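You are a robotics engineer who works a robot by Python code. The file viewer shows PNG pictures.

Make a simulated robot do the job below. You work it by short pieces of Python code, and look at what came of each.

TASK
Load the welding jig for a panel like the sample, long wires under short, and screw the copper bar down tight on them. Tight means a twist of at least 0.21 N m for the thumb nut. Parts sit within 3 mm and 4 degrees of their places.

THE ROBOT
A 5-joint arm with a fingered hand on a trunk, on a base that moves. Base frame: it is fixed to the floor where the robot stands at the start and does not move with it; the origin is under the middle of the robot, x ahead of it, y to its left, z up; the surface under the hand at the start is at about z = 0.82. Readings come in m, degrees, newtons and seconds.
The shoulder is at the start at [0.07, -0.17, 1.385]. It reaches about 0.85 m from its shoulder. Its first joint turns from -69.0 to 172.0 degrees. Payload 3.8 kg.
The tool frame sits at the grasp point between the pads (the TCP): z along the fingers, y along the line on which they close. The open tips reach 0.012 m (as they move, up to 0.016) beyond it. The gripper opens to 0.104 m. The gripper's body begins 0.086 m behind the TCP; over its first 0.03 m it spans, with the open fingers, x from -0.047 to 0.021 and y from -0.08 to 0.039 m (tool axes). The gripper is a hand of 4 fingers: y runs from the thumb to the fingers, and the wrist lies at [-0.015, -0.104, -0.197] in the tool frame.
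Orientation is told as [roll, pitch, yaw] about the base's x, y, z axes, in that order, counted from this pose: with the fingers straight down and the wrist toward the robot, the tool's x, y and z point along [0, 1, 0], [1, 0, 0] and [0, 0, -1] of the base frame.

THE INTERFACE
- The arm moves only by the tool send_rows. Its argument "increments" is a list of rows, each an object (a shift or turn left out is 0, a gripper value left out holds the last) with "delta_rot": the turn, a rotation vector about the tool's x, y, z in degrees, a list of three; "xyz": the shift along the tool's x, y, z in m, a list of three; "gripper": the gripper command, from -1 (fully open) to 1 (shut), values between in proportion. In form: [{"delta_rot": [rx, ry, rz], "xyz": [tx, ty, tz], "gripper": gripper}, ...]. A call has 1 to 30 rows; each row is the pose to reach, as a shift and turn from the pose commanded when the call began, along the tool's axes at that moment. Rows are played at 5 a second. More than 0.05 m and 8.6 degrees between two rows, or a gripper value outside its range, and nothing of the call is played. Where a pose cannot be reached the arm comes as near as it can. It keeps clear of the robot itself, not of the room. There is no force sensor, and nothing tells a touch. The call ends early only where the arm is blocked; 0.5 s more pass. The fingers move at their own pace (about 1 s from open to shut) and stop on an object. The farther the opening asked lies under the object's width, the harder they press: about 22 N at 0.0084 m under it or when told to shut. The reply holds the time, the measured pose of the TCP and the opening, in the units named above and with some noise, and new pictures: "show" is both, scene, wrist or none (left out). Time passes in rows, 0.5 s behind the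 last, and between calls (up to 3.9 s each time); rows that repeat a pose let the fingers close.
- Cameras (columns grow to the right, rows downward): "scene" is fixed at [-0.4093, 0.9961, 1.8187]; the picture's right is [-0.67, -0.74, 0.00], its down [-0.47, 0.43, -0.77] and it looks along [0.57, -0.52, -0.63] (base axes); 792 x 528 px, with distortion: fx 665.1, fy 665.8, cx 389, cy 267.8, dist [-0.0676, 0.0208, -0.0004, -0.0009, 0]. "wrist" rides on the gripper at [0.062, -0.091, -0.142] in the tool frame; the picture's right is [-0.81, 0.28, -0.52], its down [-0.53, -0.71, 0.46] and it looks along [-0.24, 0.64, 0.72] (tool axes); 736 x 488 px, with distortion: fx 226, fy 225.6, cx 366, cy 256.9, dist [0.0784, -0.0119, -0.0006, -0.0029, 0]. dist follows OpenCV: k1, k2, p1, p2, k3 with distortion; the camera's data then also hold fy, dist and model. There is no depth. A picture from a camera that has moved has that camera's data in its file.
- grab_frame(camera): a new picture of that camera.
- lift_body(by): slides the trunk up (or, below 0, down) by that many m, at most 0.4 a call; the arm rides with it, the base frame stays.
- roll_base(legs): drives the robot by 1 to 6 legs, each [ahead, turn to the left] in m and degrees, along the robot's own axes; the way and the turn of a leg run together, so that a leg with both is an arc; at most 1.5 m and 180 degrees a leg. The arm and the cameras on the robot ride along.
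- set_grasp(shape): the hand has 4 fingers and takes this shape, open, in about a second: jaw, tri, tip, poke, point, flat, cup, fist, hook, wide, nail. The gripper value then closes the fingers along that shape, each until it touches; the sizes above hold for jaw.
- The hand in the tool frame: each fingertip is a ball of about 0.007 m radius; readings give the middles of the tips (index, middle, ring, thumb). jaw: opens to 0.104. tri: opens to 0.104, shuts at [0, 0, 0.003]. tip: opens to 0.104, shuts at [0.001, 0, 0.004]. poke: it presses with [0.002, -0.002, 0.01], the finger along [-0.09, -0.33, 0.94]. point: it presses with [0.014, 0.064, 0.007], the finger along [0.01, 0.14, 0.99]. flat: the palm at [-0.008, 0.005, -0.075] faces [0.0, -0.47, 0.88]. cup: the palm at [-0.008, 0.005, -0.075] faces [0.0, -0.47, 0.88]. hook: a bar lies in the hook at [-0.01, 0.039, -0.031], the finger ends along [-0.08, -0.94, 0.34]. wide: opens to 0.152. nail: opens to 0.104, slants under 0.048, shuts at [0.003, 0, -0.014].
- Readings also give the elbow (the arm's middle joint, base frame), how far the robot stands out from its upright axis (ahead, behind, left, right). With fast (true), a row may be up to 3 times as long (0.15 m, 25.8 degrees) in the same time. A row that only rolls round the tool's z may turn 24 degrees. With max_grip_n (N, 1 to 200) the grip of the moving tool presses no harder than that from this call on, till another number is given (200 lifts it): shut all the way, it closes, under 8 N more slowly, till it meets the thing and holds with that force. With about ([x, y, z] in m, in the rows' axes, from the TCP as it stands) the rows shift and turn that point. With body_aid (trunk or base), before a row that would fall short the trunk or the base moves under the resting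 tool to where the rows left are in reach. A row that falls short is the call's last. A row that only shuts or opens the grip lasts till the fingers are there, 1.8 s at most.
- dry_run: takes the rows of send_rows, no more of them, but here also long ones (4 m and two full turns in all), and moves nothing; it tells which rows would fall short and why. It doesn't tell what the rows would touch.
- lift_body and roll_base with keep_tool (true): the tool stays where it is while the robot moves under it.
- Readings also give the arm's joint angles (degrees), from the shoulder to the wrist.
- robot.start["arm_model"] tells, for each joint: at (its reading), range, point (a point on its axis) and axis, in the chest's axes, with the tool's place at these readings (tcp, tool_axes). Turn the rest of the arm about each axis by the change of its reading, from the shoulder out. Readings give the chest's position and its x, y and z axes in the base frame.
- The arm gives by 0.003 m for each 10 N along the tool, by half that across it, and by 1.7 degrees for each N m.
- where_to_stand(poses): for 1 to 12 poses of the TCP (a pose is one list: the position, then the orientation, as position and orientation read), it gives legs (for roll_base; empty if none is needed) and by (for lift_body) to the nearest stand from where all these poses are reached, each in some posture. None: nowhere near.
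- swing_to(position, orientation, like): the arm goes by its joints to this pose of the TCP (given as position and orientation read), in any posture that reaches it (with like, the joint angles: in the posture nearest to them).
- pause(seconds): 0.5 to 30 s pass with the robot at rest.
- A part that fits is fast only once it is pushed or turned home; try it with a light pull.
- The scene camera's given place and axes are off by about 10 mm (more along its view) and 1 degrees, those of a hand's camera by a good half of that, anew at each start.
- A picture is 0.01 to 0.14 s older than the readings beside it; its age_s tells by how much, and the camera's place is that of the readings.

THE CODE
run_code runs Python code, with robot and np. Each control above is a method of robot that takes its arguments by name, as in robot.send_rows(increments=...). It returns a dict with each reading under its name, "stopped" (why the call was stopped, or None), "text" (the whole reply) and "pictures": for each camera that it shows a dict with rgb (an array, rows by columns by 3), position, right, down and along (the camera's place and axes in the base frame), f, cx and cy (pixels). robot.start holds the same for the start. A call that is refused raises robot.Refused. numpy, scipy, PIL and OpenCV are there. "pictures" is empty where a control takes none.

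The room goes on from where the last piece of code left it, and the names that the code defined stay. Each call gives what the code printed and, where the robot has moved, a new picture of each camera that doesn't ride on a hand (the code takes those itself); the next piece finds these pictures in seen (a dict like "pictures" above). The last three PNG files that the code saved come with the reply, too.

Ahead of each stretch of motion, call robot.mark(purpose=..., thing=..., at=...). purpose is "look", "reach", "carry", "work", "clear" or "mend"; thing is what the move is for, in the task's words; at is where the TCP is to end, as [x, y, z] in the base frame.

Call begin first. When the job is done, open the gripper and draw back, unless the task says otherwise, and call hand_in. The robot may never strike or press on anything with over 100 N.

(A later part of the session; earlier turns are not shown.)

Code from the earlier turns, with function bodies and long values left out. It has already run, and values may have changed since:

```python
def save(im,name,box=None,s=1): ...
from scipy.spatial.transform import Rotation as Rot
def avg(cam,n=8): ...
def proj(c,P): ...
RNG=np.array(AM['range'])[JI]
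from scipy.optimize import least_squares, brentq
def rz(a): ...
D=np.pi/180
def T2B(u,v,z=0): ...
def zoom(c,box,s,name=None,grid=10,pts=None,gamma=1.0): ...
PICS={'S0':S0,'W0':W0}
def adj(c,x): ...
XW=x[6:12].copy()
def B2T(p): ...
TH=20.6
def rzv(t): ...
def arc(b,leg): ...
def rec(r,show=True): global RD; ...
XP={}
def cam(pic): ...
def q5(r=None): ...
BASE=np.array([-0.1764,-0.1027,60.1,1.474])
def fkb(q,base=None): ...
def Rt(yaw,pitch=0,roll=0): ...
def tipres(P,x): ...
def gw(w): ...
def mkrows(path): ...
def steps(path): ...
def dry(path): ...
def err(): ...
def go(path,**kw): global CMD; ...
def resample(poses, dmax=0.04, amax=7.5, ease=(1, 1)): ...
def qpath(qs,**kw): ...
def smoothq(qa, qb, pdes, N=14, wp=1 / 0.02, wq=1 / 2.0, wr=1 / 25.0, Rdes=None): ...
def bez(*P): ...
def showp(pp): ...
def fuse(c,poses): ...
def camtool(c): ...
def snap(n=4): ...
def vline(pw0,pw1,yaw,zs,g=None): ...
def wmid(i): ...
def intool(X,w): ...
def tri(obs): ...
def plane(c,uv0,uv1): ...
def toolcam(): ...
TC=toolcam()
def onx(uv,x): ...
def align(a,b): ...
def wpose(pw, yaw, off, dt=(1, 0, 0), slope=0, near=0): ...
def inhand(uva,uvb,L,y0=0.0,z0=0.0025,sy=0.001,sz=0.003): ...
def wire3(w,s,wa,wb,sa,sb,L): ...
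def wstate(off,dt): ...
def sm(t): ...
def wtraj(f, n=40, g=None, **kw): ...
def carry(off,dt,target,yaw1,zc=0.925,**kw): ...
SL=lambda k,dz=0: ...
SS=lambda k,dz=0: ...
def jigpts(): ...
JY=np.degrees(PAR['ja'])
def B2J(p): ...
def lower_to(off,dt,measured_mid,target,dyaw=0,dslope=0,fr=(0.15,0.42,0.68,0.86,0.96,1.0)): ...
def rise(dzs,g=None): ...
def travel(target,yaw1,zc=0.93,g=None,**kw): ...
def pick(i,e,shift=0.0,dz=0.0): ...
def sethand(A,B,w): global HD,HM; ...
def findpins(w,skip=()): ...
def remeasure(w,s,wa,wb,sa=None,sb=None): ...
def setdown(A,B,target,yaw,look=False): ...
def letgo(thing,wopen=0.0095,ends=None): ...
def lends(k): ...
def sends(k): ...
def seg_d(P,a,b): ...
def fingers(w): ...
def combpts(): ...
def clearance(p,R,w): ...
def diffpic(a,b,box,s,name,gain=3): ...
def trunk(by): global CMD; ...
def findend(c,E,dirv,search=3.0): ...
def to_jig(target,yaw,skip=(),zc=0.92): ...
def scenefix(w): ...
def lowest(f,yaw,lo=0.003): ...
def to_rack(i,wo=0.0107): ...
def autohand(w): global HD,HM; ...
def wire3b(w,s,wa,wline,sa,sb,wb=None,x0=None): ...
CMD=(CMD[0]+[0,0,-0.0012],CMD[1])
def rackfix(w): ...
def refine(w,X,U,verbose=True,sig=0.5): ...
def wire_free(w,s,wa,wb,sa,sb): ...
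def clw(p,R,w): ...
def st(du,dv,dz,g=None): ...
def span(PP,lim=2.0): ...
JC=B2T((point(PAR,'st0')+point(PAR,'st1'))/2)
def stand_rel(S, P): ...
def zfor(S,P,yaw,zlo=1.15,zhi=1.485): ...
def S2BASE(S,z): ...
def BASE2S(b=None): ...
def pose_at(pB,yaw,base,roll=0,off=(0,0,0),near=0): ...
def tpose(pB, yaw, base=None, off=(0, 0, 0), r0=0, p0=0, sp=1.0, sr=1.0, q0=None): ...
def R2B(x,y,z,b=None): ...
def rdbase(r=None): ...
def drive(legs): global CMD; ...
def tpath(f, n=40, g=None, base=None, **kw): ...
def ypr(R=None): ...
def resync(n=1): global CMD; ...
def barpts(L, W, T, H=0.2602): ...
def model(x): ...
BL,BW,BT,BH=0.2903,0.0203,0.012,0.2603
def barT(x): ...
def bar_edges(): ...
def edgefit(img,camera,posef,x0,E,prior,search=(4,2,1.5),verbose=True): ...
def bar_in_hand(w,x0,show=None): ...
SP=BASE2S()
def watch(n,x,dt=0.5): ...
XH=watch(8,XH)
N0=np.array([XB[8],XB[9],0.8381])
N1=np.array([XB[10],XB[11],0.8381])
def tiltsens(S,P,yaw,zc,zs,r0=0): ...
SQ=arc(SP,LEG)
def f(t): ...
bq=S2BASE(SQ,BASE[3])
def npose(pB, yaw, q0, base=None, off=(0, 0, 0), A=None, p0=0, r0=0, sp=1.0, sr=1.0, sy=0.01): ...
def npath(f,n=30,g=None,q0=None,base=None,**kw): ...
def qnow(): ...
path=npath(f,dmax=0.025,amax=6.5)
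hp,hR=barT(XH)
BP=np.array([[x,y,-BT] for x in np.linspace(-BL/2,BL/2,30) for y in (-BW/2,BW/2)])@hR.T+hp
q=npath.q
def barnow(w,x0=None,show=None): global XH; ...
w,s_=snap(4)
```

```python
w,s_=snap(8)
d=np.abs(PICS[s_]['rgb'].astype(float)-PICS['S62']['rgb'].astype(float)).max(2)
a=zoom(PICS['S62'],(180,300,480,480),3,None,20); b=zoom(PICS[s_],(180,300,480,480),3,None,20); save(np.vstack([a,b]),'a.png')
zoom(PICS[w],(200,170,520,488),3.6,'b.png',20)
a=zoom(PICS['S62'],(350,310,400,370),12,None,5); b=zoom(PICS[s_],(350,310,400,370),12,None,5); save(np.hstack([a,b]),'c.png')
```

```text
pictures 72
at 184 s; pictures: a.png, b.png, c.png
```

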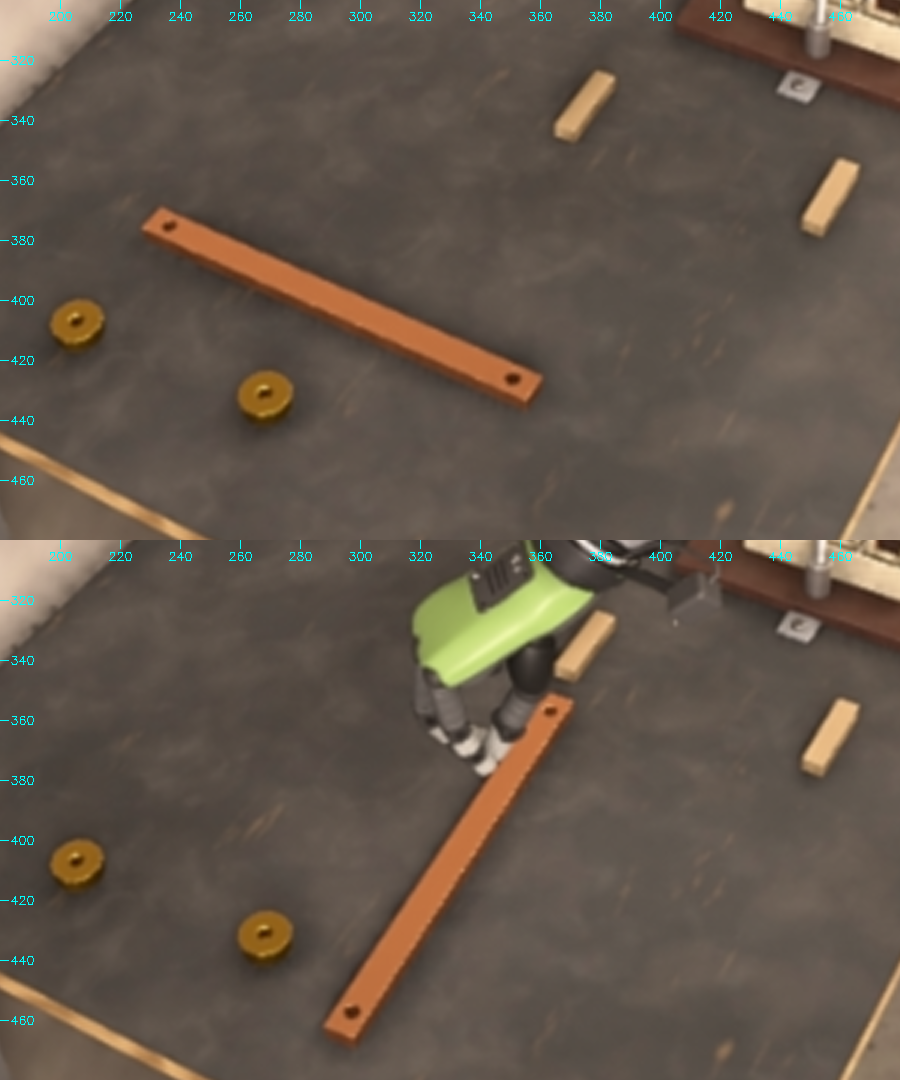

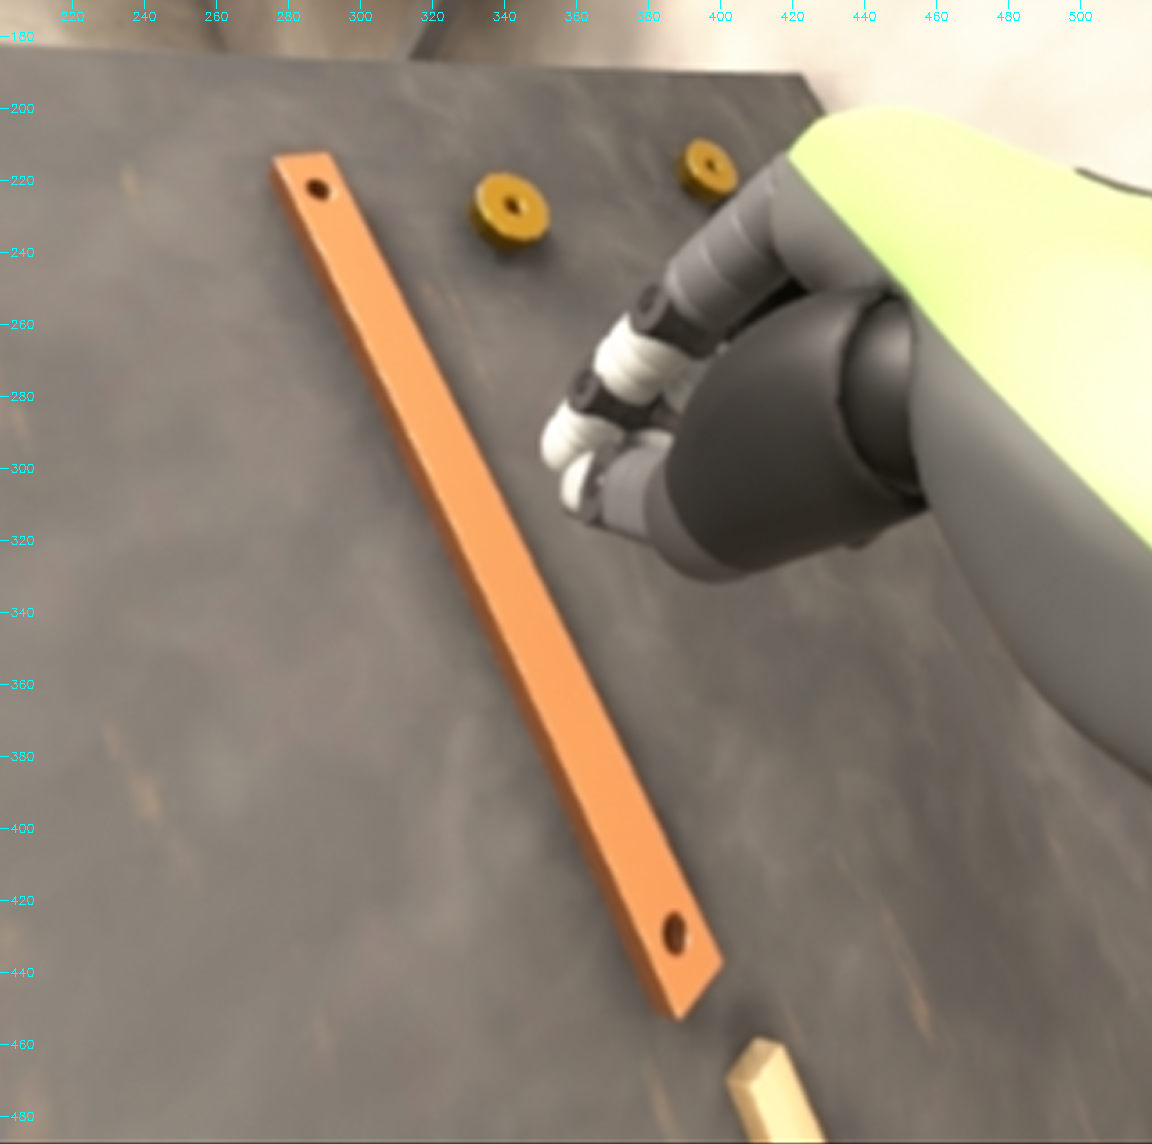

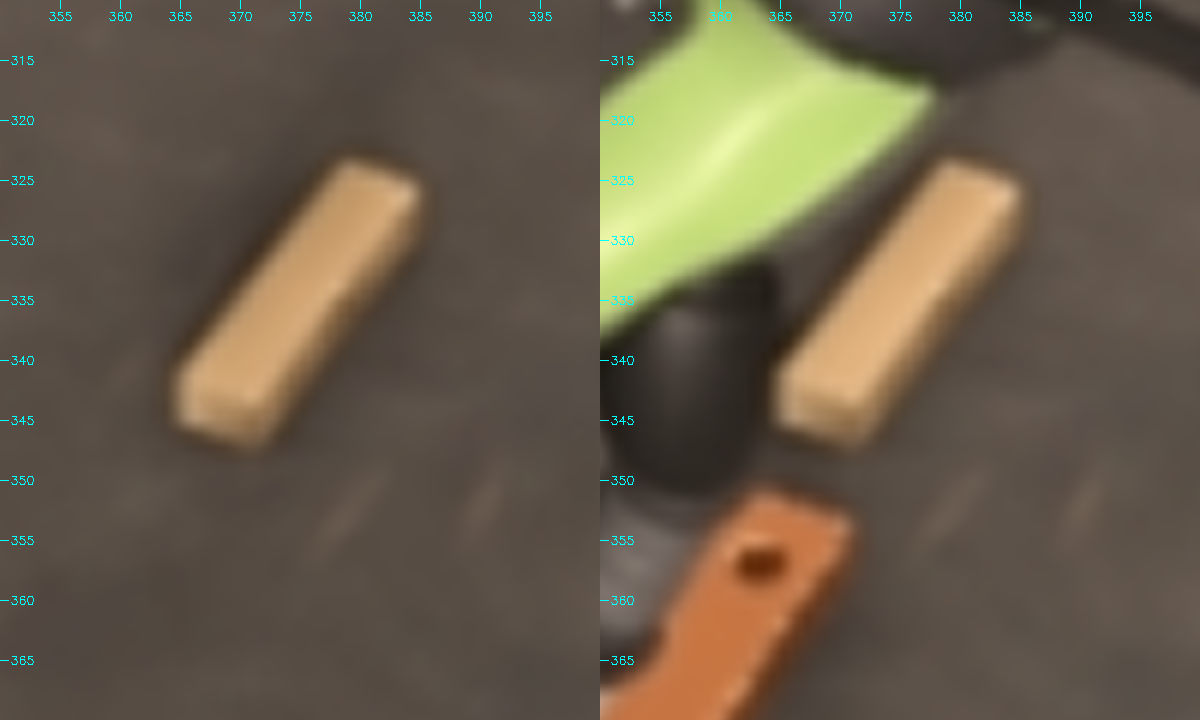

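```python
def fit_table_bar(OBs,x0):
    ks=[k for k in OBs if k[0]=='W']
    def f(x,parts=False):
        M={k:T2B(x[0],x[1],x[3])+rz((x[2]+TH)*D)@np.array(v) for k,v in barpts(BL,BW,BT,BH).items()}; M['n0']=T2B(*N0); M['n1']=T2B(*N1)
        r=[[(x[3]-0.832)/0.0006]]; pr={}
        for i,k in enumerate(ks): r+=[x[4+6*i:7+6*i]/0.0007,x[7+6*i:10+6*i]/(0.15*D)]
        for k,d in OBs.items():
            c=cam(k) if k[0]=='S' else adj(adj(PICS[k],x[4+6*ks.index(k):10+6*ks.index(k)]),XW)
            e=proj(c,[M[n] for n in d])-np.array(list(d.values())); pr[k]=dict(zip(d,e.round(1).tolist())); r.append(e.ravel()/0.4)
        return pr if parts else np.concatenate(r)
    o=least_squares(f,np.r_[x0,np.zeros(6*len(ks))],x_scale=np.r_[0.001,0.001,1,[0.001]*(1+6*len(ks))]); x=o.x
    for i,k in enumerate(ks): XP[k]=x[4+6*i:10+6*i].copy()
    print(x[:4],f(x,True)); p,R=camtool(adj(PICS[ks[-1]],XP[ks[-1]])); print('hand - cmd (table mm)',(B2T(p-CMD[0])*1000).round(1),(np.array(ypr(R))-ypr()).round(2)); return x[:4]
XT=fit_table_bar({w:dict(h1=(288.4,222.3),b11=(275.6,213.7),b10=(291.7,212.3),h0=(387.6,429.3),b00=(400.8,437.3),b01=(388.6,453.6),n0=(341.8,227.0),n1=(397.2,215.6)),s_:dict(h1=(297.2,457.3),h0=(363.2,357.0))},[0.43,0.45,90,0.832])
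print(stand_rel(SP,XT),BASE[3]); q=qnow()
for zc in (1.41,1.39,1.37,1.35,1.33):
    b=BASE.copy(); b[3]=zc; s=npose(T2B(XT[0],XT[1],0.83),XT[2]-90,q,b,p0=-3,sr=0.3); print(zc,s[2].round(1),s[3].round(0))
    s=npose(T2B(XT[0],XT[1],0.83),XT[2]-90,q,b,p0=-3,sr=30); print('    ',s[2].round(1),s[3].round(0))
```

```text
[ 0.4457  0.4069 92.8464  0.832 ] {'W72': {'h1': [0.0, 0.2], 'b11': [0.3, -0.1], 'b10': [-0.7, -0.0], 'h0': [-0.1, -0.1], 'b00': [0.1, -0.0], 'b01': [-0.1, 0.0], 'n0': [0.4, -0.1], 'n1': [0.3, 0.1]}, 'S72': {'h1': [-0.4, -0.4], 'h0': [-0.0, -0.2]}}
hand - cmd (table mm) [3.1 1.2 0.5] [ 0.11 -0.02 -0.22]
[ 0.3315 -0.3755] 1.4100000000000001
1.41 [10.2  0.3  2.9] [-16.  27.  98. -74.  77.]
     [ 8.3 14.2  3.5] [-24.  30. 100. -57.  90.]
1.39 [9.1 0.3 2.9] [-17.  29. 103. -77.  78.]
     [ 7.5 13.   3.4] [-25.  32. 105. -62.  90.]
1.37 [8.  0.3 2.9] [-18.  30. 107. -80.  79.]
     [ 6.5 12.   3.2] [-26.  34. 109. -66.  91.]
1.35 [6.8 0.2 2.9] [-19.  31. 111. -84.  80.]
     [ 5.4 11.2  3.1] [-26.  35. 113. -70.  92.]
1.33 [5.6 0.2 2.9] [-19.  33. 115. -87.  81.]
     [ 4.3 10.6  3. ] [-27.  37. 117. -74.  93.]
at 184 s; pictures: none, as the robot has not moved
```

```python
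q=qnow()
for L in (0.02,0,-0.03,-0.06):
    row=[]
    for a in (-30,-20,-10,5,10,15,20,25):
        b=S2BASE(arc(SP,(L,a)),BASE[3]); s=npose(T2B(XT[0],XT[1],0.83),XT[2]-90,q,b,p0=-3,sr=0.3); s2=npose(T2B(XT[0],XT[1],0.87),XT[2]-90,s[3],b,p0=-3,sr=0.3)
        row.append(f'{a}: {s[2][0]:5.1f}/{s2[2][0]:5.1f}')
    print(L,' | '.join(row))
```

```text
0.02 -30:  28.6/ 28.3 | -20:  21.1/ 20.0 | -10:  14.8/ 13.2 | 5:   8.1/  5.7 | 10:   6.4/  3.8 | 15:   5.0/  2.3 | 20:   3.9/  1.0 | 25:   3.1/  0.1
0 -30:  29.4/ 29.2 | -20:  21.8/ 20.8 | -10:  15.3/ 13.7 | 5:   8.0/  5.6 | 10:   6.2/  3.6 | 15:   4.6/  1.8 | 20:   3.2/  0.2 | 25:   2.1/ -1.1
-0.03 -30:  30.5/ 30.4 | -20:  22.9/ 22.1 | -10:  16.2/ 14.7 | 5:   8.2/  5.9 | 10:   6.1/  3.5 | 15:   4.2/  1.3 | 20:   2.4/ -0.6 | 25:   0.9/ -2.4
-0.06 -30:  31.5/ 31.5 | -20:  24.1/ 23.3 | -10:  17.2/ 15.8 | 5:   8.6/  6.4 | 10:   6.2/  3.7 | 15:   4.0/  1.2 | 20:   2.0/ -1.1 | 25:   0.2/ -3.2
at 184 s; pictures: none, as the robot has not moved
```

```python
for L in (-0.04,-0.06,-0.08,-0.10):
    row=[]
    for a in (24,28,32,36,40):
        S=arc(SP,(L,a)); b=S2BASE(S,BASE[3]); s=npose(T2B(XT[0],XT[1],0.83),XT[2]-90,q,b,p0=-3,sr=0.3); s2=npose(T2B(XT[0],XT[1],0.87),XT[2]-90,s[3],b,p0=-3,sr=0.3)
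        row.append(f'{a}: {s[2][0]:5.1f}/{s2[2][0]:5.1f} J6 {s2[3][3]:4.0f}')
    print(L,' | '.join(row))
S1=arc(SP,(-0.08,30)); print(S1,stand_rel(S1,XT))
q1=np.array([-30,40,112,-65,75.])
for L in (-0.1,-0.15,-0.2,-0.25,-0.3,-0.35):
    row=[]
    for a in (-75,-70,-65,-60,-55,-50,-45,-40):
        S=arc(S1,(L,a)); b=S2BASE(S,BASE[3]); s=npose(T2B(JC[0],JC[1],0.872),JY,q1,b,p0=-2,sr=0.3); s2=npose(T2B(JC[0],JC[1],0.905),JY,s[3],b,p0=-2,sr=0.3)
        row.append(f'{a}: {s[2][0]:5.1f}/{s2[2][0]:5.1f}')
    print(L,' | '.join(row))
```

```text
-0.04 24:   1.0/ -2.3 J6  -78 | 28:  -0.2/ -3.7 J6  -78 | 32:  -1.3/ -4.9 J6  -78 | 36:  -2.2/ -6.0 J6  -77 | 40:  -3.0/ -6.9 J6  -76
-0.06 24:   0.5/ -2.8 J6  -79 | 28:  -0.8/ -4.3 J6  -79 | 32:  -2.1/ -5.8 J6  -79 | 36:  -3.3/ -7.2 J6  -79 | 40:  -4.3/ -8.4 J6  -79
-0.08 24:   0.3/ -3.0 J6  -80 | 28:  -1.3/ -4.8 J6  -80 | 32:  -2.7/ -6.5 J6  -81 | 36:  -4.1/ -8.1 J6  -81 | 40:  -5.4/ -9.6 J6  -81
-0.1 24:   0.1/ -3.1 J6  -81 | 28:  -1.6/ -5.1 J6  -81 | 32:  -3.2/ -6.9 J6  -82 | 36:  -4.8/ -8.7 J6  -82 | 40:  -6.2/-10.5 J6  -82
[ -0.026    0.1425 100.3115] [ 0.1758 -0.5114]
-0.1 -75:   6.9/  5.5 | -70:   7.3/  5.8 | -65:   8.0/  6.6 | -60:   8.9/  7.6 | -55:  10.1/  9.0 | -50:  11.5/ 10.8 | -45:  13.2/ 13.0 | -40:  15.3/ 13.3
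-0.15 -75:  10.4/  9.2 | -70:   9.8/  8.4 | -65:   9.6/  8.0 | -60:   9.6/  8.0 | -55:  10.0/  8.4 | -50:  10.6/  9.1 | -45:  11.5/ 10.2 | -40:  12.7/ 11.6
-0.2 -75:  15.0/ 14.2 | -70:  13.7/ 12.5 | -65:  12.6/ 11.2 | -60:  11.8/ 10.2 | -55:  11.3/  9.7 | -50:  11.2/  9.5 | -45:  11.3/  9.6 | -40:  11.7/ 10.1
-0.25 -75:  20.2/ 19.7 | -70:  18.2/ 17.5 | -65:  16.5/ 15.4 | -60:  15.0/ 13.7 | -55:  13.8/ 12.4 | -50:  13.0/ 11.4 | -45:  12.4/ 10.8 | -40:  12.2/ 10.5
-0.3 -75:  25.3/ 25.2 | -70:  23.0/ 22.6 | -65:  20.8/ 20.1 | -60:  18.8/ 17.9 | -55:  17.1/ 16.0 | -50:  15.7/ 14.3 | -45:  14.6/ 13.1 | -40:  13.7/ 12.1
-0.35 -75:  30.1/ 30.2 | -70:  27.6/ 27.4 | -65:  25.1/ 24.8 | -60:  22.8/ 22.2 | -55:  20.8/ 19.9 | -50:  18.9/ 17.9 | -45:  17.3/ 16.1 | -40:  16.0/ 14.6
at 184 s; pictures: none, as the robot has not moved
```

```python
robot.mark(purpose='mend',thing='copper bar',at=T2B(XT[0],XT[1],0.83).tolist())
drive([(-0.07,31.)]); resync()
SP=BASE2S(); q=qnow(); YB=XT[2]-90
s=npose(T2B(XT[0],XT[1],0.83),YB,q,p0=-3,sr=0.3); print(s[2],s[3])
y0,p0,r0=ypr(); pa=CMD[0].copy(); pb=T2B(XT[0],XT[1],0.856); print(B2T(pa),y0); bz=bez(pa,pa+(pb-pa)*[0.4,0.4,0.0],pb+[0,0,0.045],pb)
path=npath(lambda t:dict(pB=bz(t),yaw=y0+(YB-y0)*min(1,t*1.1),p0=-3*t,sr=0.3),dmax=0.035,amax=7.5,g=gw(0.036))
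for a in path: print(B2T(a[0]).round(3),np.round(ypr(a[1]),1))
r=dry(path)
```

```text
stopped: None | t 185.6 pos [0.0627, 0.5895, 0.9283] ori [-0.2, -1.3, 92.4] w 0.0001 q [-35.9, 44.0, 0.0, 122.6, 0.0, -59.0, 64.7] base [-0.075, 0.1333, 122.0] chest [-0.0767, 0.1351, 1.4145]
  stand [ -0.0239   0.1516 101.3312] chest z 1.4145 off (mm) [0.1 2.7 0.3] deg [-0.07 -0.17  0.11]
   ['stands out: [0.354, 0.272, 0.309, 0.483]', 'chest axes: [[-0.5289, 0.8487, 0.0], [-0.8487, -0.5289, 0.0003], [0.0003, 0.0002, 1.0]]']
  stand [ -0.0243   0.1527 101.3312] off (mm) [1.  1.8 0.3] deg [-0.07 -0.17  0.11]
[-2.1003 -0.0306  2.8478] [-39.5255  43.4548  97.2477 -72.2868 122.6678]
[0.2646 0.5284 0.928 ] 71.68421486043226
[0.272 0.523 0.928] [69.  -0.7 -0. ]
[0.288 0.513 0.927] [63.8  0.3  0. ]
[0.31  0.498 0.925] [56.9  1.3 -0. ]
[0.333 0.483 0.922] [49.9  1.7 -0. ]
[0.355 0.468 0.917] [42.9  1.6 -0.1]
[0.376 0.454 0.911] [36.   1.  -0.1]
[0.395 0.441 0.904] [29.1 -0.  -0.1]
[0.413 0.429 0.896] [22.2 -1.4 -0. ]
[0.427 0.42  0.887] [15.4 -2.9  0. ]
[0.437 0.413 0.877] [ 8.6 -4.3  0.1]
[0.443 0.409 0.868] [ 3.2 -5.3  0.1]
[0.446 0.407 0.856] [ 2.8 -4.4  0.1]
12 rows, max step [0.0273 6.9887] every row is in reach
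at 186 s; pictures: scene
```

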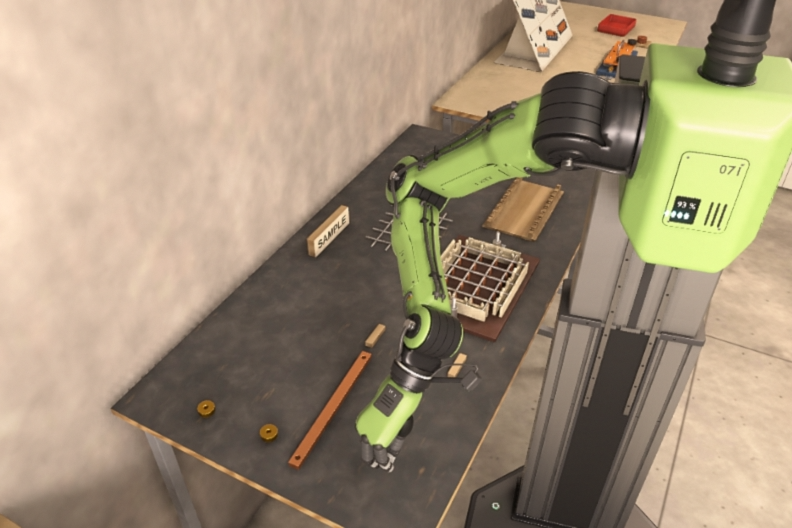

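```python
go(path); w,s_=snap(8)
def bar_world(w,x0,show=None,pri=None):
    # bar flat on the table, edges in one wrist picture
    c=cam(w); posef=lambda x:(T2B(x[0],x[1],x[3]),rz((x[2]+TH)*D))
    x,Q,wt=edgefit(PICS[w]['rgb'],c,posef,x0,bar_edges(),lambda y:np.array([(y[3]-0.832)/0.0005]),search=(8,5,3,1.5)); print('bar',x)
    p,R=posef(x)
    if show:
        cc=[[s*BH/2+0.005*np.cos(a),0.005*np.sin(a),0] for s in (1,-1) for a in np.arange(0,6.28,0.8)]+list(barpts(BL,BW,BT).values())
        zoom(PICS[w],(150,170,510,420),3.8,show,20,proj(c,np.array(cc)@R.T+p))
    return x
X2=bar_world(w,XT,'a.png'); p,R=camtool(PICS[w]); print('hand - cmd (table mm)',(B2T(p-CMD[0])*1000).round(1),(np.array(ypr(R))-ypr()).round(2))
print('bar centre in tool',intool(T2B(X2[0],X2[1],X2[3]),w))
```

```text
stopped: None | t 188.5 pos [0.2752, 0.5397, 0.8566] ori [-0.3, -4.3, 23.6] w 0.0361 q [-41.9, 46.3, 0.0, 102.2, 0.0, -76.9, 125.1] base [-0.0751, 0.1333, 122.0] chest [-0.0766, 0.135, 1.4145]
  off (mm) [1.2 2.  0.6] deg [-0.37 -0.02  0.13] tips [[0.0084, 0.0252, 0.0044], [-0.009, 0.0256, 0.0046], [-0.0258, -0.0068, -0.0555], [0.0003, -0.0261, 0.0033]]
   ["joints allow a turn about the tool's z of: [0.0, 0.0]"]
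pictures 73
edge fit: n 117 median res px 0.26
bar [ 0.4457  0.4072 92.9918  0.8313]
hand - cmd (table mm) [2.7 1.4 0.5] [ 0.21  0.07 -0.33]
bar centre in tool [-0.0009 -0.0047  0.0249]
at 188 s; pictures: scene, a.png
```

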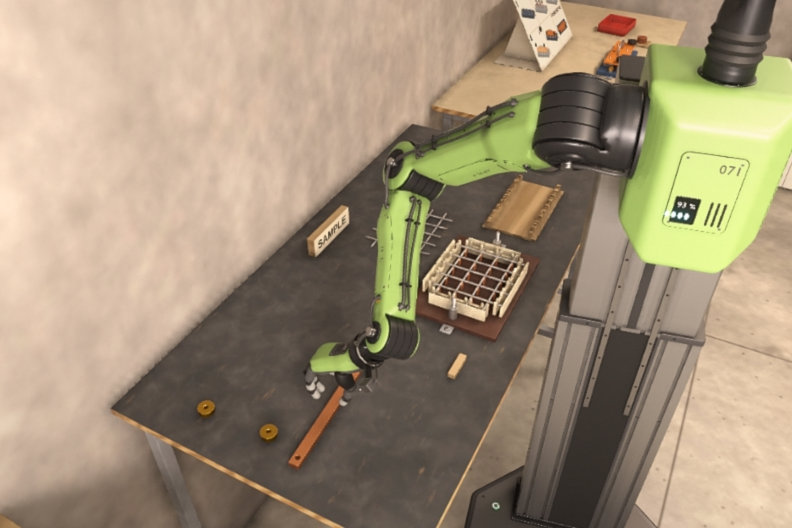

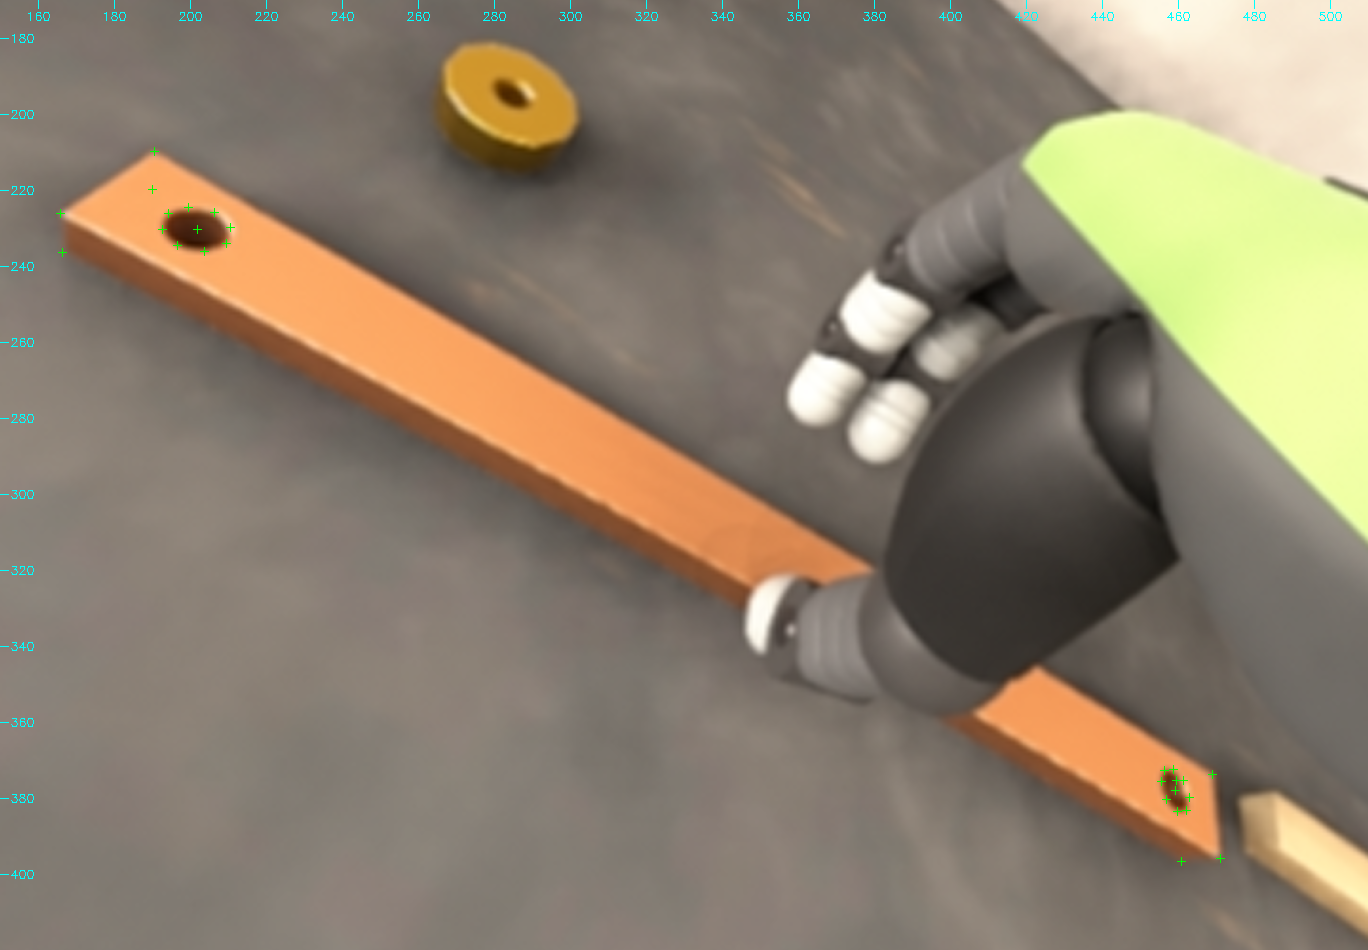

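```python
G=T2B(X2[0]-0.0027,X2[1]-0.0013,0.829); YB2=X2[2]-90-0.2; pa=CMD[0].copy(); q=qnow(); path=[]
for t,g in ((0.25,None),(0.58,gw(0.030)),(0.85,None),(0.96,None),(1.0,None)):
    h=min(1,2*t); s=npose(pa+(G-pa)*[h,h,t],YB+(YB2-YB)*h,q,p0=-3,r0=0.3,sr=0.3); path.append((s[0],s[1],g))
print(s[2],s[3])
path+=[(s[0],s[1],None),(s[0],s[1],1.0),(s[0],s[1],None)]
go(path,max_grip_n=200)
w,s_=snap(4); barnow(w,np.array([0,0,-0.002,0,0,0]),'a.png'); zoom(PICS[w],(335,255,425,355),11,'b.png',10)
```

```text
[-1.6886  0.2542  2.7936] [-39.7576  43.263   97.4802 -71.9654 122.9444]
stopped: None | t 190.7 pos [0.2678, 0.5367, 0.8328] ori [0.4, -1.4, 23.6] w 0.0189 q [-39.3, 42.9, 0.0, 97.6, 0.0, -72.0, 122.4] base [-0.0751, 0.1333, 122.0] chest [-0.0782, 0.1327, 1.4127]
  off (mm) [-4.1  0.9  3.8] deg [0.02 0.32 0.21] tips [[0.0087, 0.0194, 0.0041], [-0.0091, 0.0207, 0.0042], [-0.0258, -0.0068, -0.0555], [-0.0001, -0.0135, 0.0033]]
   ["joints allow a turn about the tool's z of: [0.0, 0.0]"]
pictures 74
edge fit: n 118 median res px 0.1
bar in hand [0.86 4.48 1.91] deg [-1.34 -1.28  0.68]
at 191 s; pictures: scene, a.png, b.png
```

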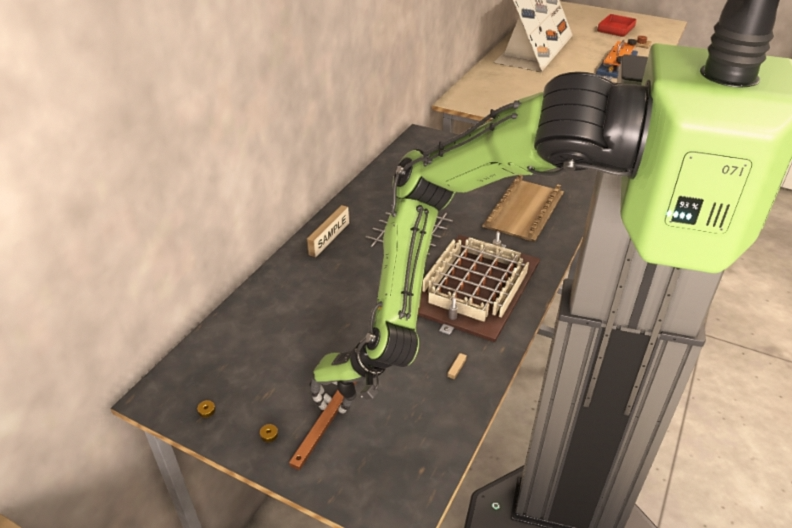

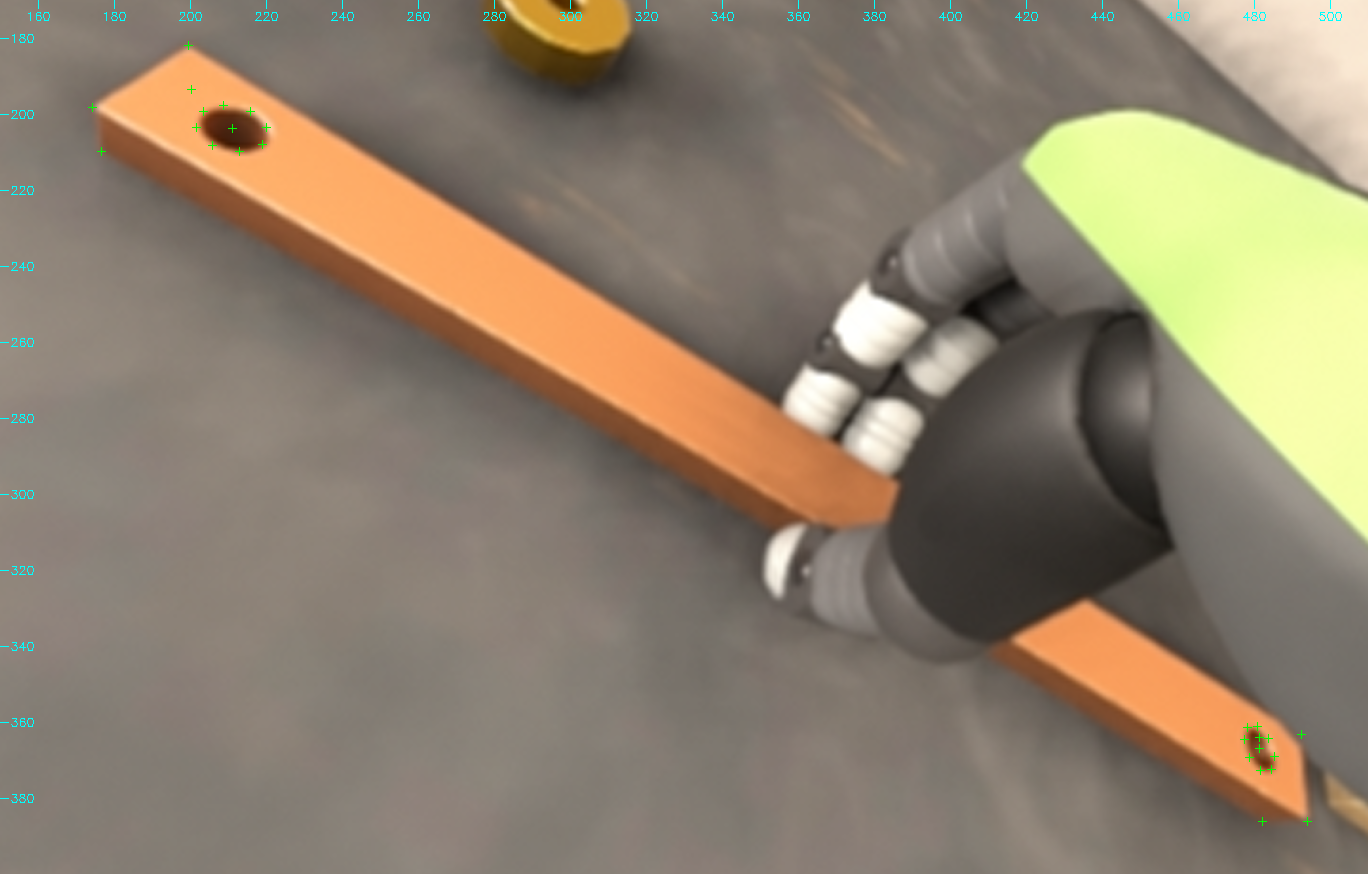

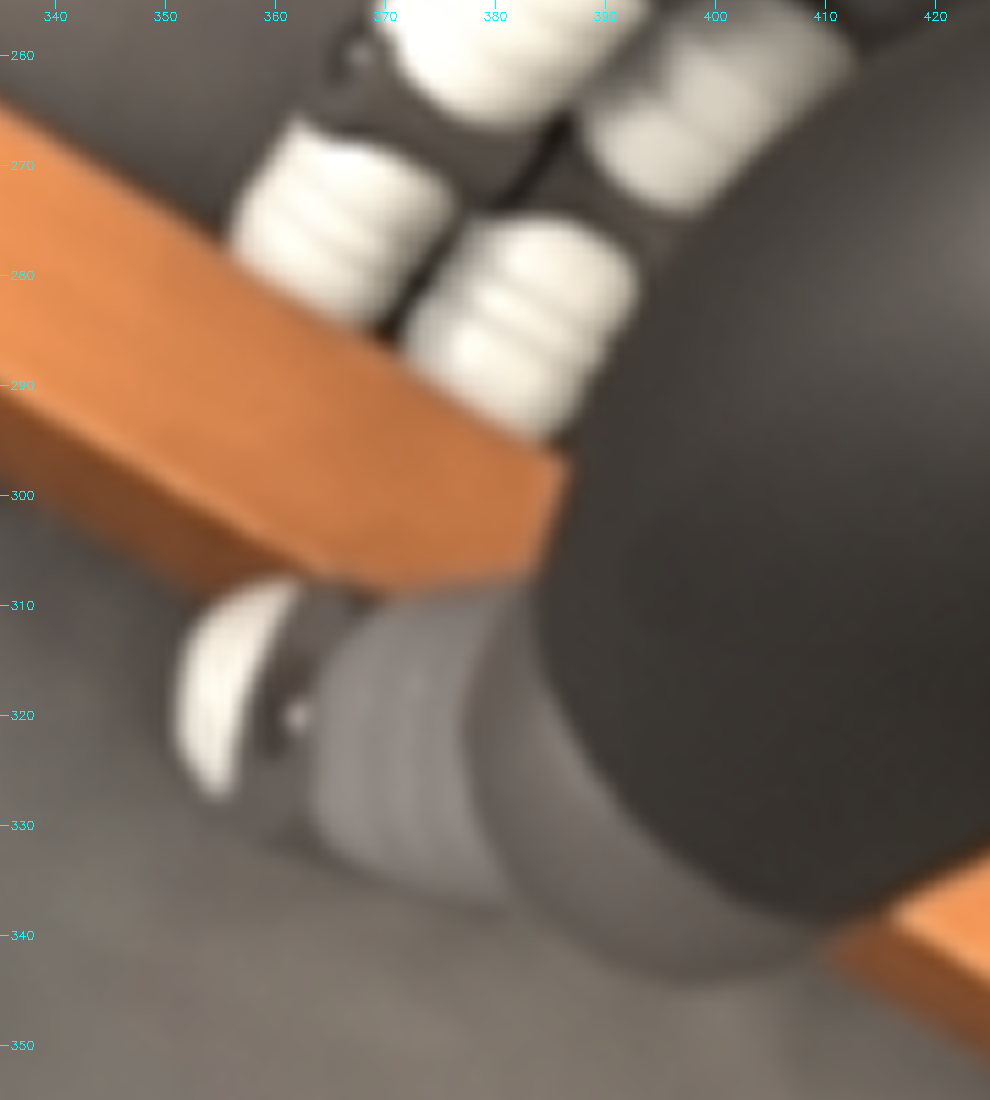

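```python
q=qnow(); path=[]
for dz in (0.0012,0.0022,0.003,0.003,0.003):
    s=npose(G+[0,0,dz],YB2,q,p0=-3,r0=0.3,sr=0.3); path.append((s[0],s[1],None))
go(path)
w,s_=snap(4); barnow(w,None,'a.png'); zoom(PICS[w],(335,255,425,355),11,'b.png',10)
```

```text
stopped: None | t 192.2 pos [0.2712, 0.5363, 0.8328] ori [0.1, -1.7, 23.4] w 0.0152 q [-39.6, 43.3, 0.0, 97.5, 0.0, -72.2, 122.7] base [-0.0751, 0.1333, 122.0] chest [-0.0762, 0.1336, 1.4136]
  off (mm) [-0.7  0.5  0.8] deg [-0.25  0.16  0.  ] tips [[0.0082, 0.0177, 0.0046], [-0.0088, 0.0186, 0.0034], [-0.025, -0.0069, -0.0629], [-0.0001, -0.0104, 0.0026]]
   ["joints allow a turn about the tool's z of: [0.0, 0.0]"]
pictures 75
edge fit: n 118 median res px 0.09
bar in hand [0.92 4.48 2.08] deg [-0.88 -1.19  1.02]
at 192 s; pictures: scene, a.png, b.png
```

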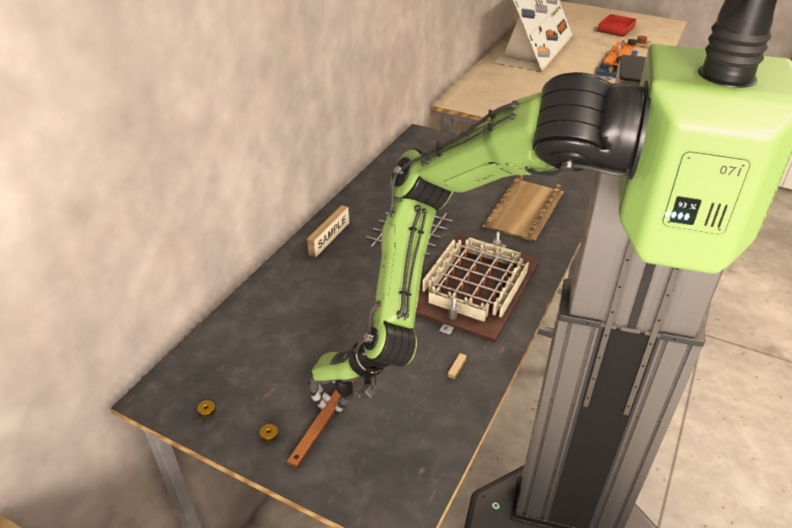

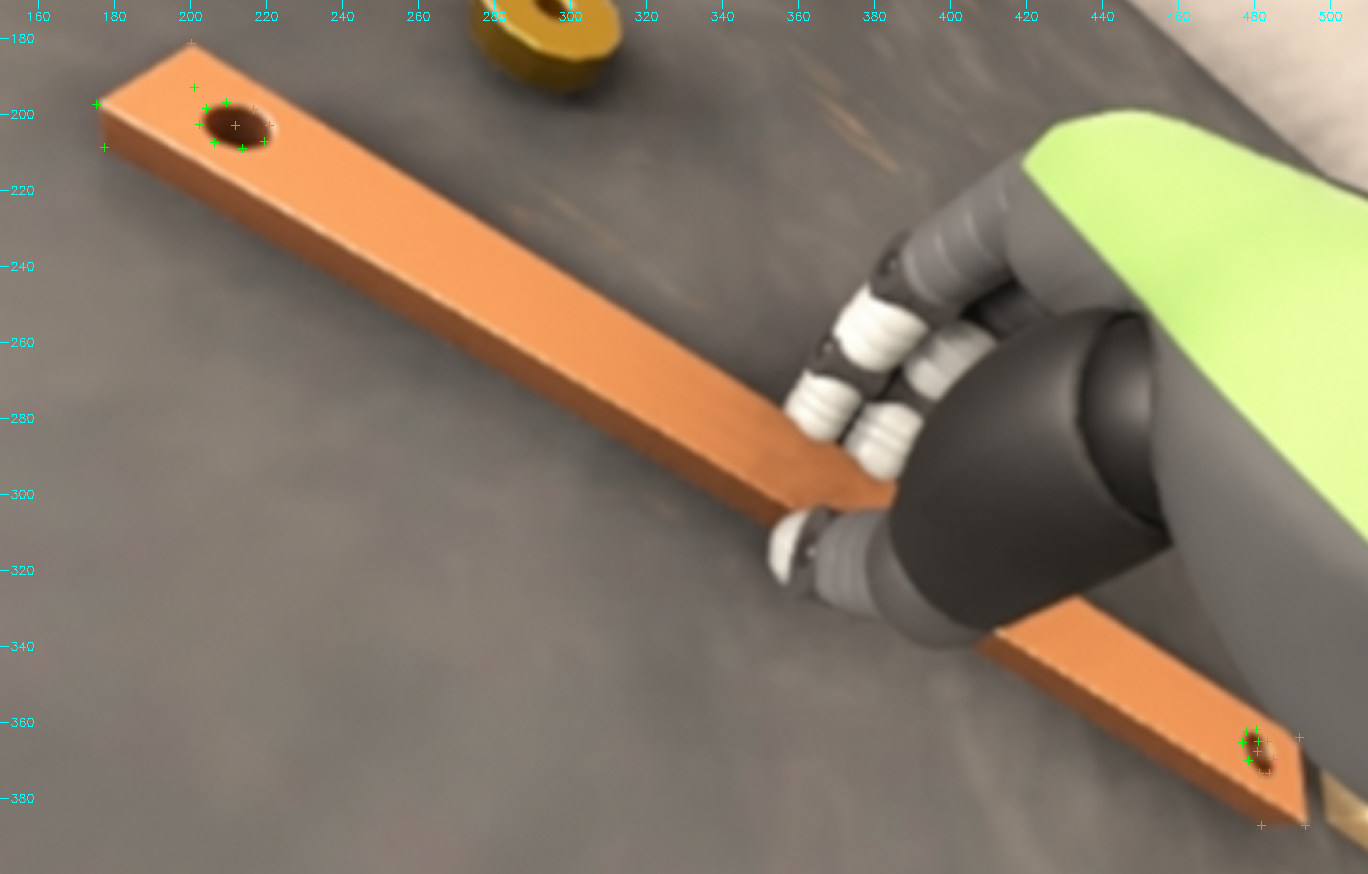

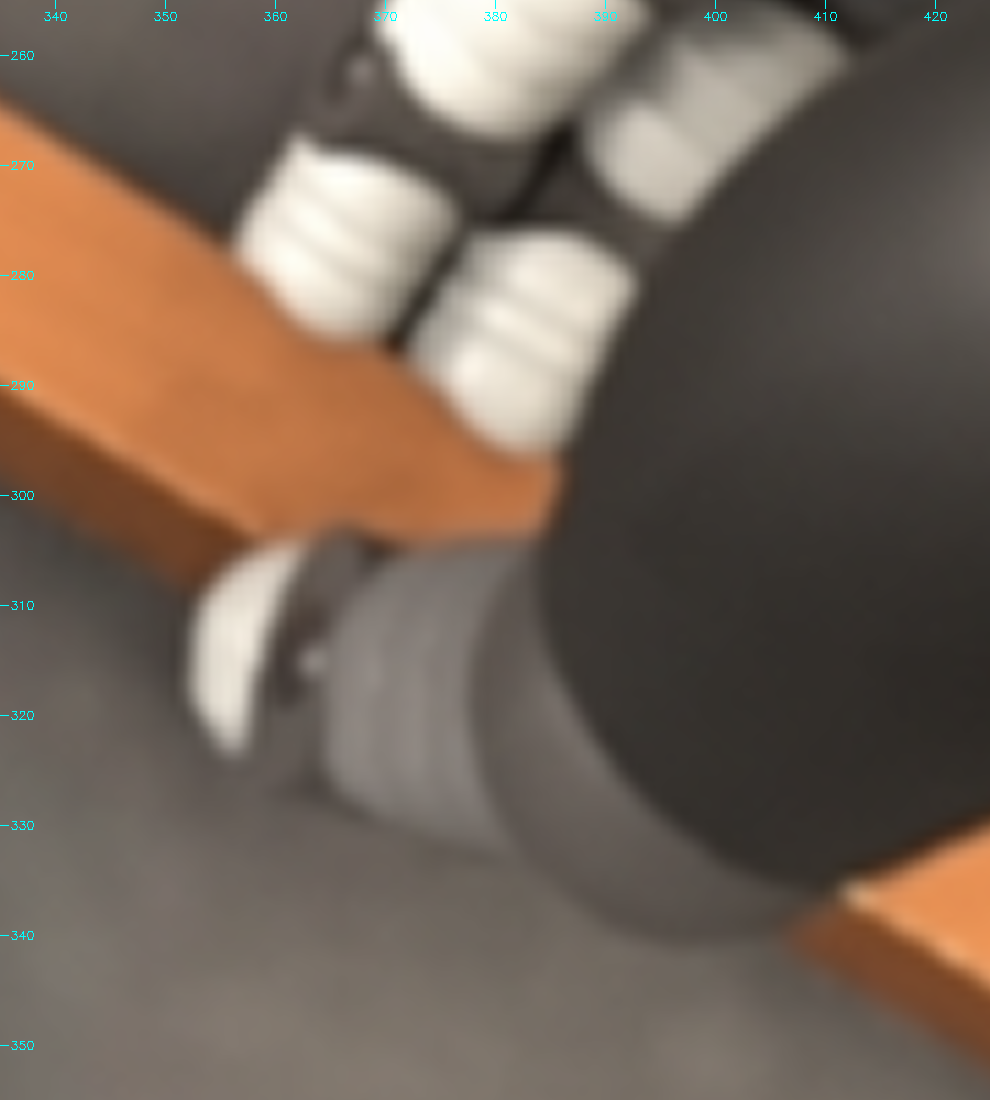

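```python
def watch(n,dt=0.5):
    global XH
    for i in range(n):
        r=robot.pause(seconds=dt); rec(r,False); PICS['Wt']=avg('wrist',2); x0=XH.copy()
        x,Q,wt=edgefit(PICS['Wt']['rgb'],TC,barT,XH,bar_edges(),lambda y:np.r_[(y[:3]-x0[:3])/0.002,y[3:]/(4*D)],search=(8,5,3,1.5),verbose=False); XH=x
        print(r['time'],r['gripper_width'],(x[:3]*1000).round(2),(x[3:]/D).round(2),int((wt>0.5).sum()))
def barnow(w,x0=None,show=None):
    global XH
    x0=XH.copy() if x0 is None else x0
    x,Q,wt=edgefit(PICS[w]['rgb'],TC,barT,x0,bar_edges(),lambda y:np.r_[(y[:3]-x0[:3])/0.002,y[3:]/(4*D)],search=(8,5,3,1.5)); XH=x
    p,R=barT(x); print('bar in hand',(x[:3]*1000).round(2),'deg',(x[3:]/D).round(2))
    if show:
        c=[[s*BH/2+0.005*np.cos(a),0.005*np.sin(a),0] for s in (1,-1) for a in np.arange(0,6.28,0.8)]+list(barpts(BL,BW,BT).values())
        zoom(PICS[w],(150,160,510,410),3.8,show,20,proj(TC,np.array(c)@R.T+p))
    return x
robot.mark(purpose='carry',thing='copper bar',at=T2B(JC[0],JC[1],0.871).tolist())
q=qnow(); path=[]
for dz in (0.005,0.010,0.017,0.024,0.028):
    s=npose(G+[0,0,dz],YB2,q,p0=-3,r0=0.3,sr=0.3); path.append((s[0],s[1],None))
go(path); w,s_=snap(4); barnow(w,None,'a.png'); watch(6)
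```

```text
stopped: None | t 194.2 pos [0.2718, 0.5375, 0.8588] ori [0.0, -4.0, 23.6] w 0.0151 q [-42.5, 46.4, 0.0, 103.2, 0.0, -77.1, 125.8] base [-0.0751, 0.1333, 122.0] chest [-0.0753, 0.1355, 1.4129]
  off (mm) [-0.1  1.7  1.8] deg [-0.38  0.03  0.19] tips [[0.0085, 0.0189, 0.0034], [-0.0088, 0.0186, 0.0034], [-0.0246, -0.0047, -0.0644], [-0.0001, -0.0104, 0.0026]]
   ["joints allow a turn about the tool's z of: [0.0, 0.0]"]
pictures 76
edge fit: n 118 median res px 0.09
bar in hand [0.47 4.51 1.98] deg [-1.   -0.69  1.21]
194.7 0.0152 [0.52 4.57 2.13] [-0.74 -0.92  0.86] 118
195.2 0.0152 [0.27 4.41 1.85] [-0.95 -0.86  0.81] 118
195.7 0.0152 [0.43 4.51 2.03] [-0.83 -0.95  0.85] 118
196.2 0.0152 [0.48 4.56 2.09] [-0.78 -0.93  0.87] 118
196.8 0.0152 [0.55 4.57 2.13] [-0.66 -0.99  0.9 ] 118
197.3 0.0152 [0.45 4.56 2.11] [-0.65 -0.95  0.87] 118
at 197 s; pictures: scene, a.png
```

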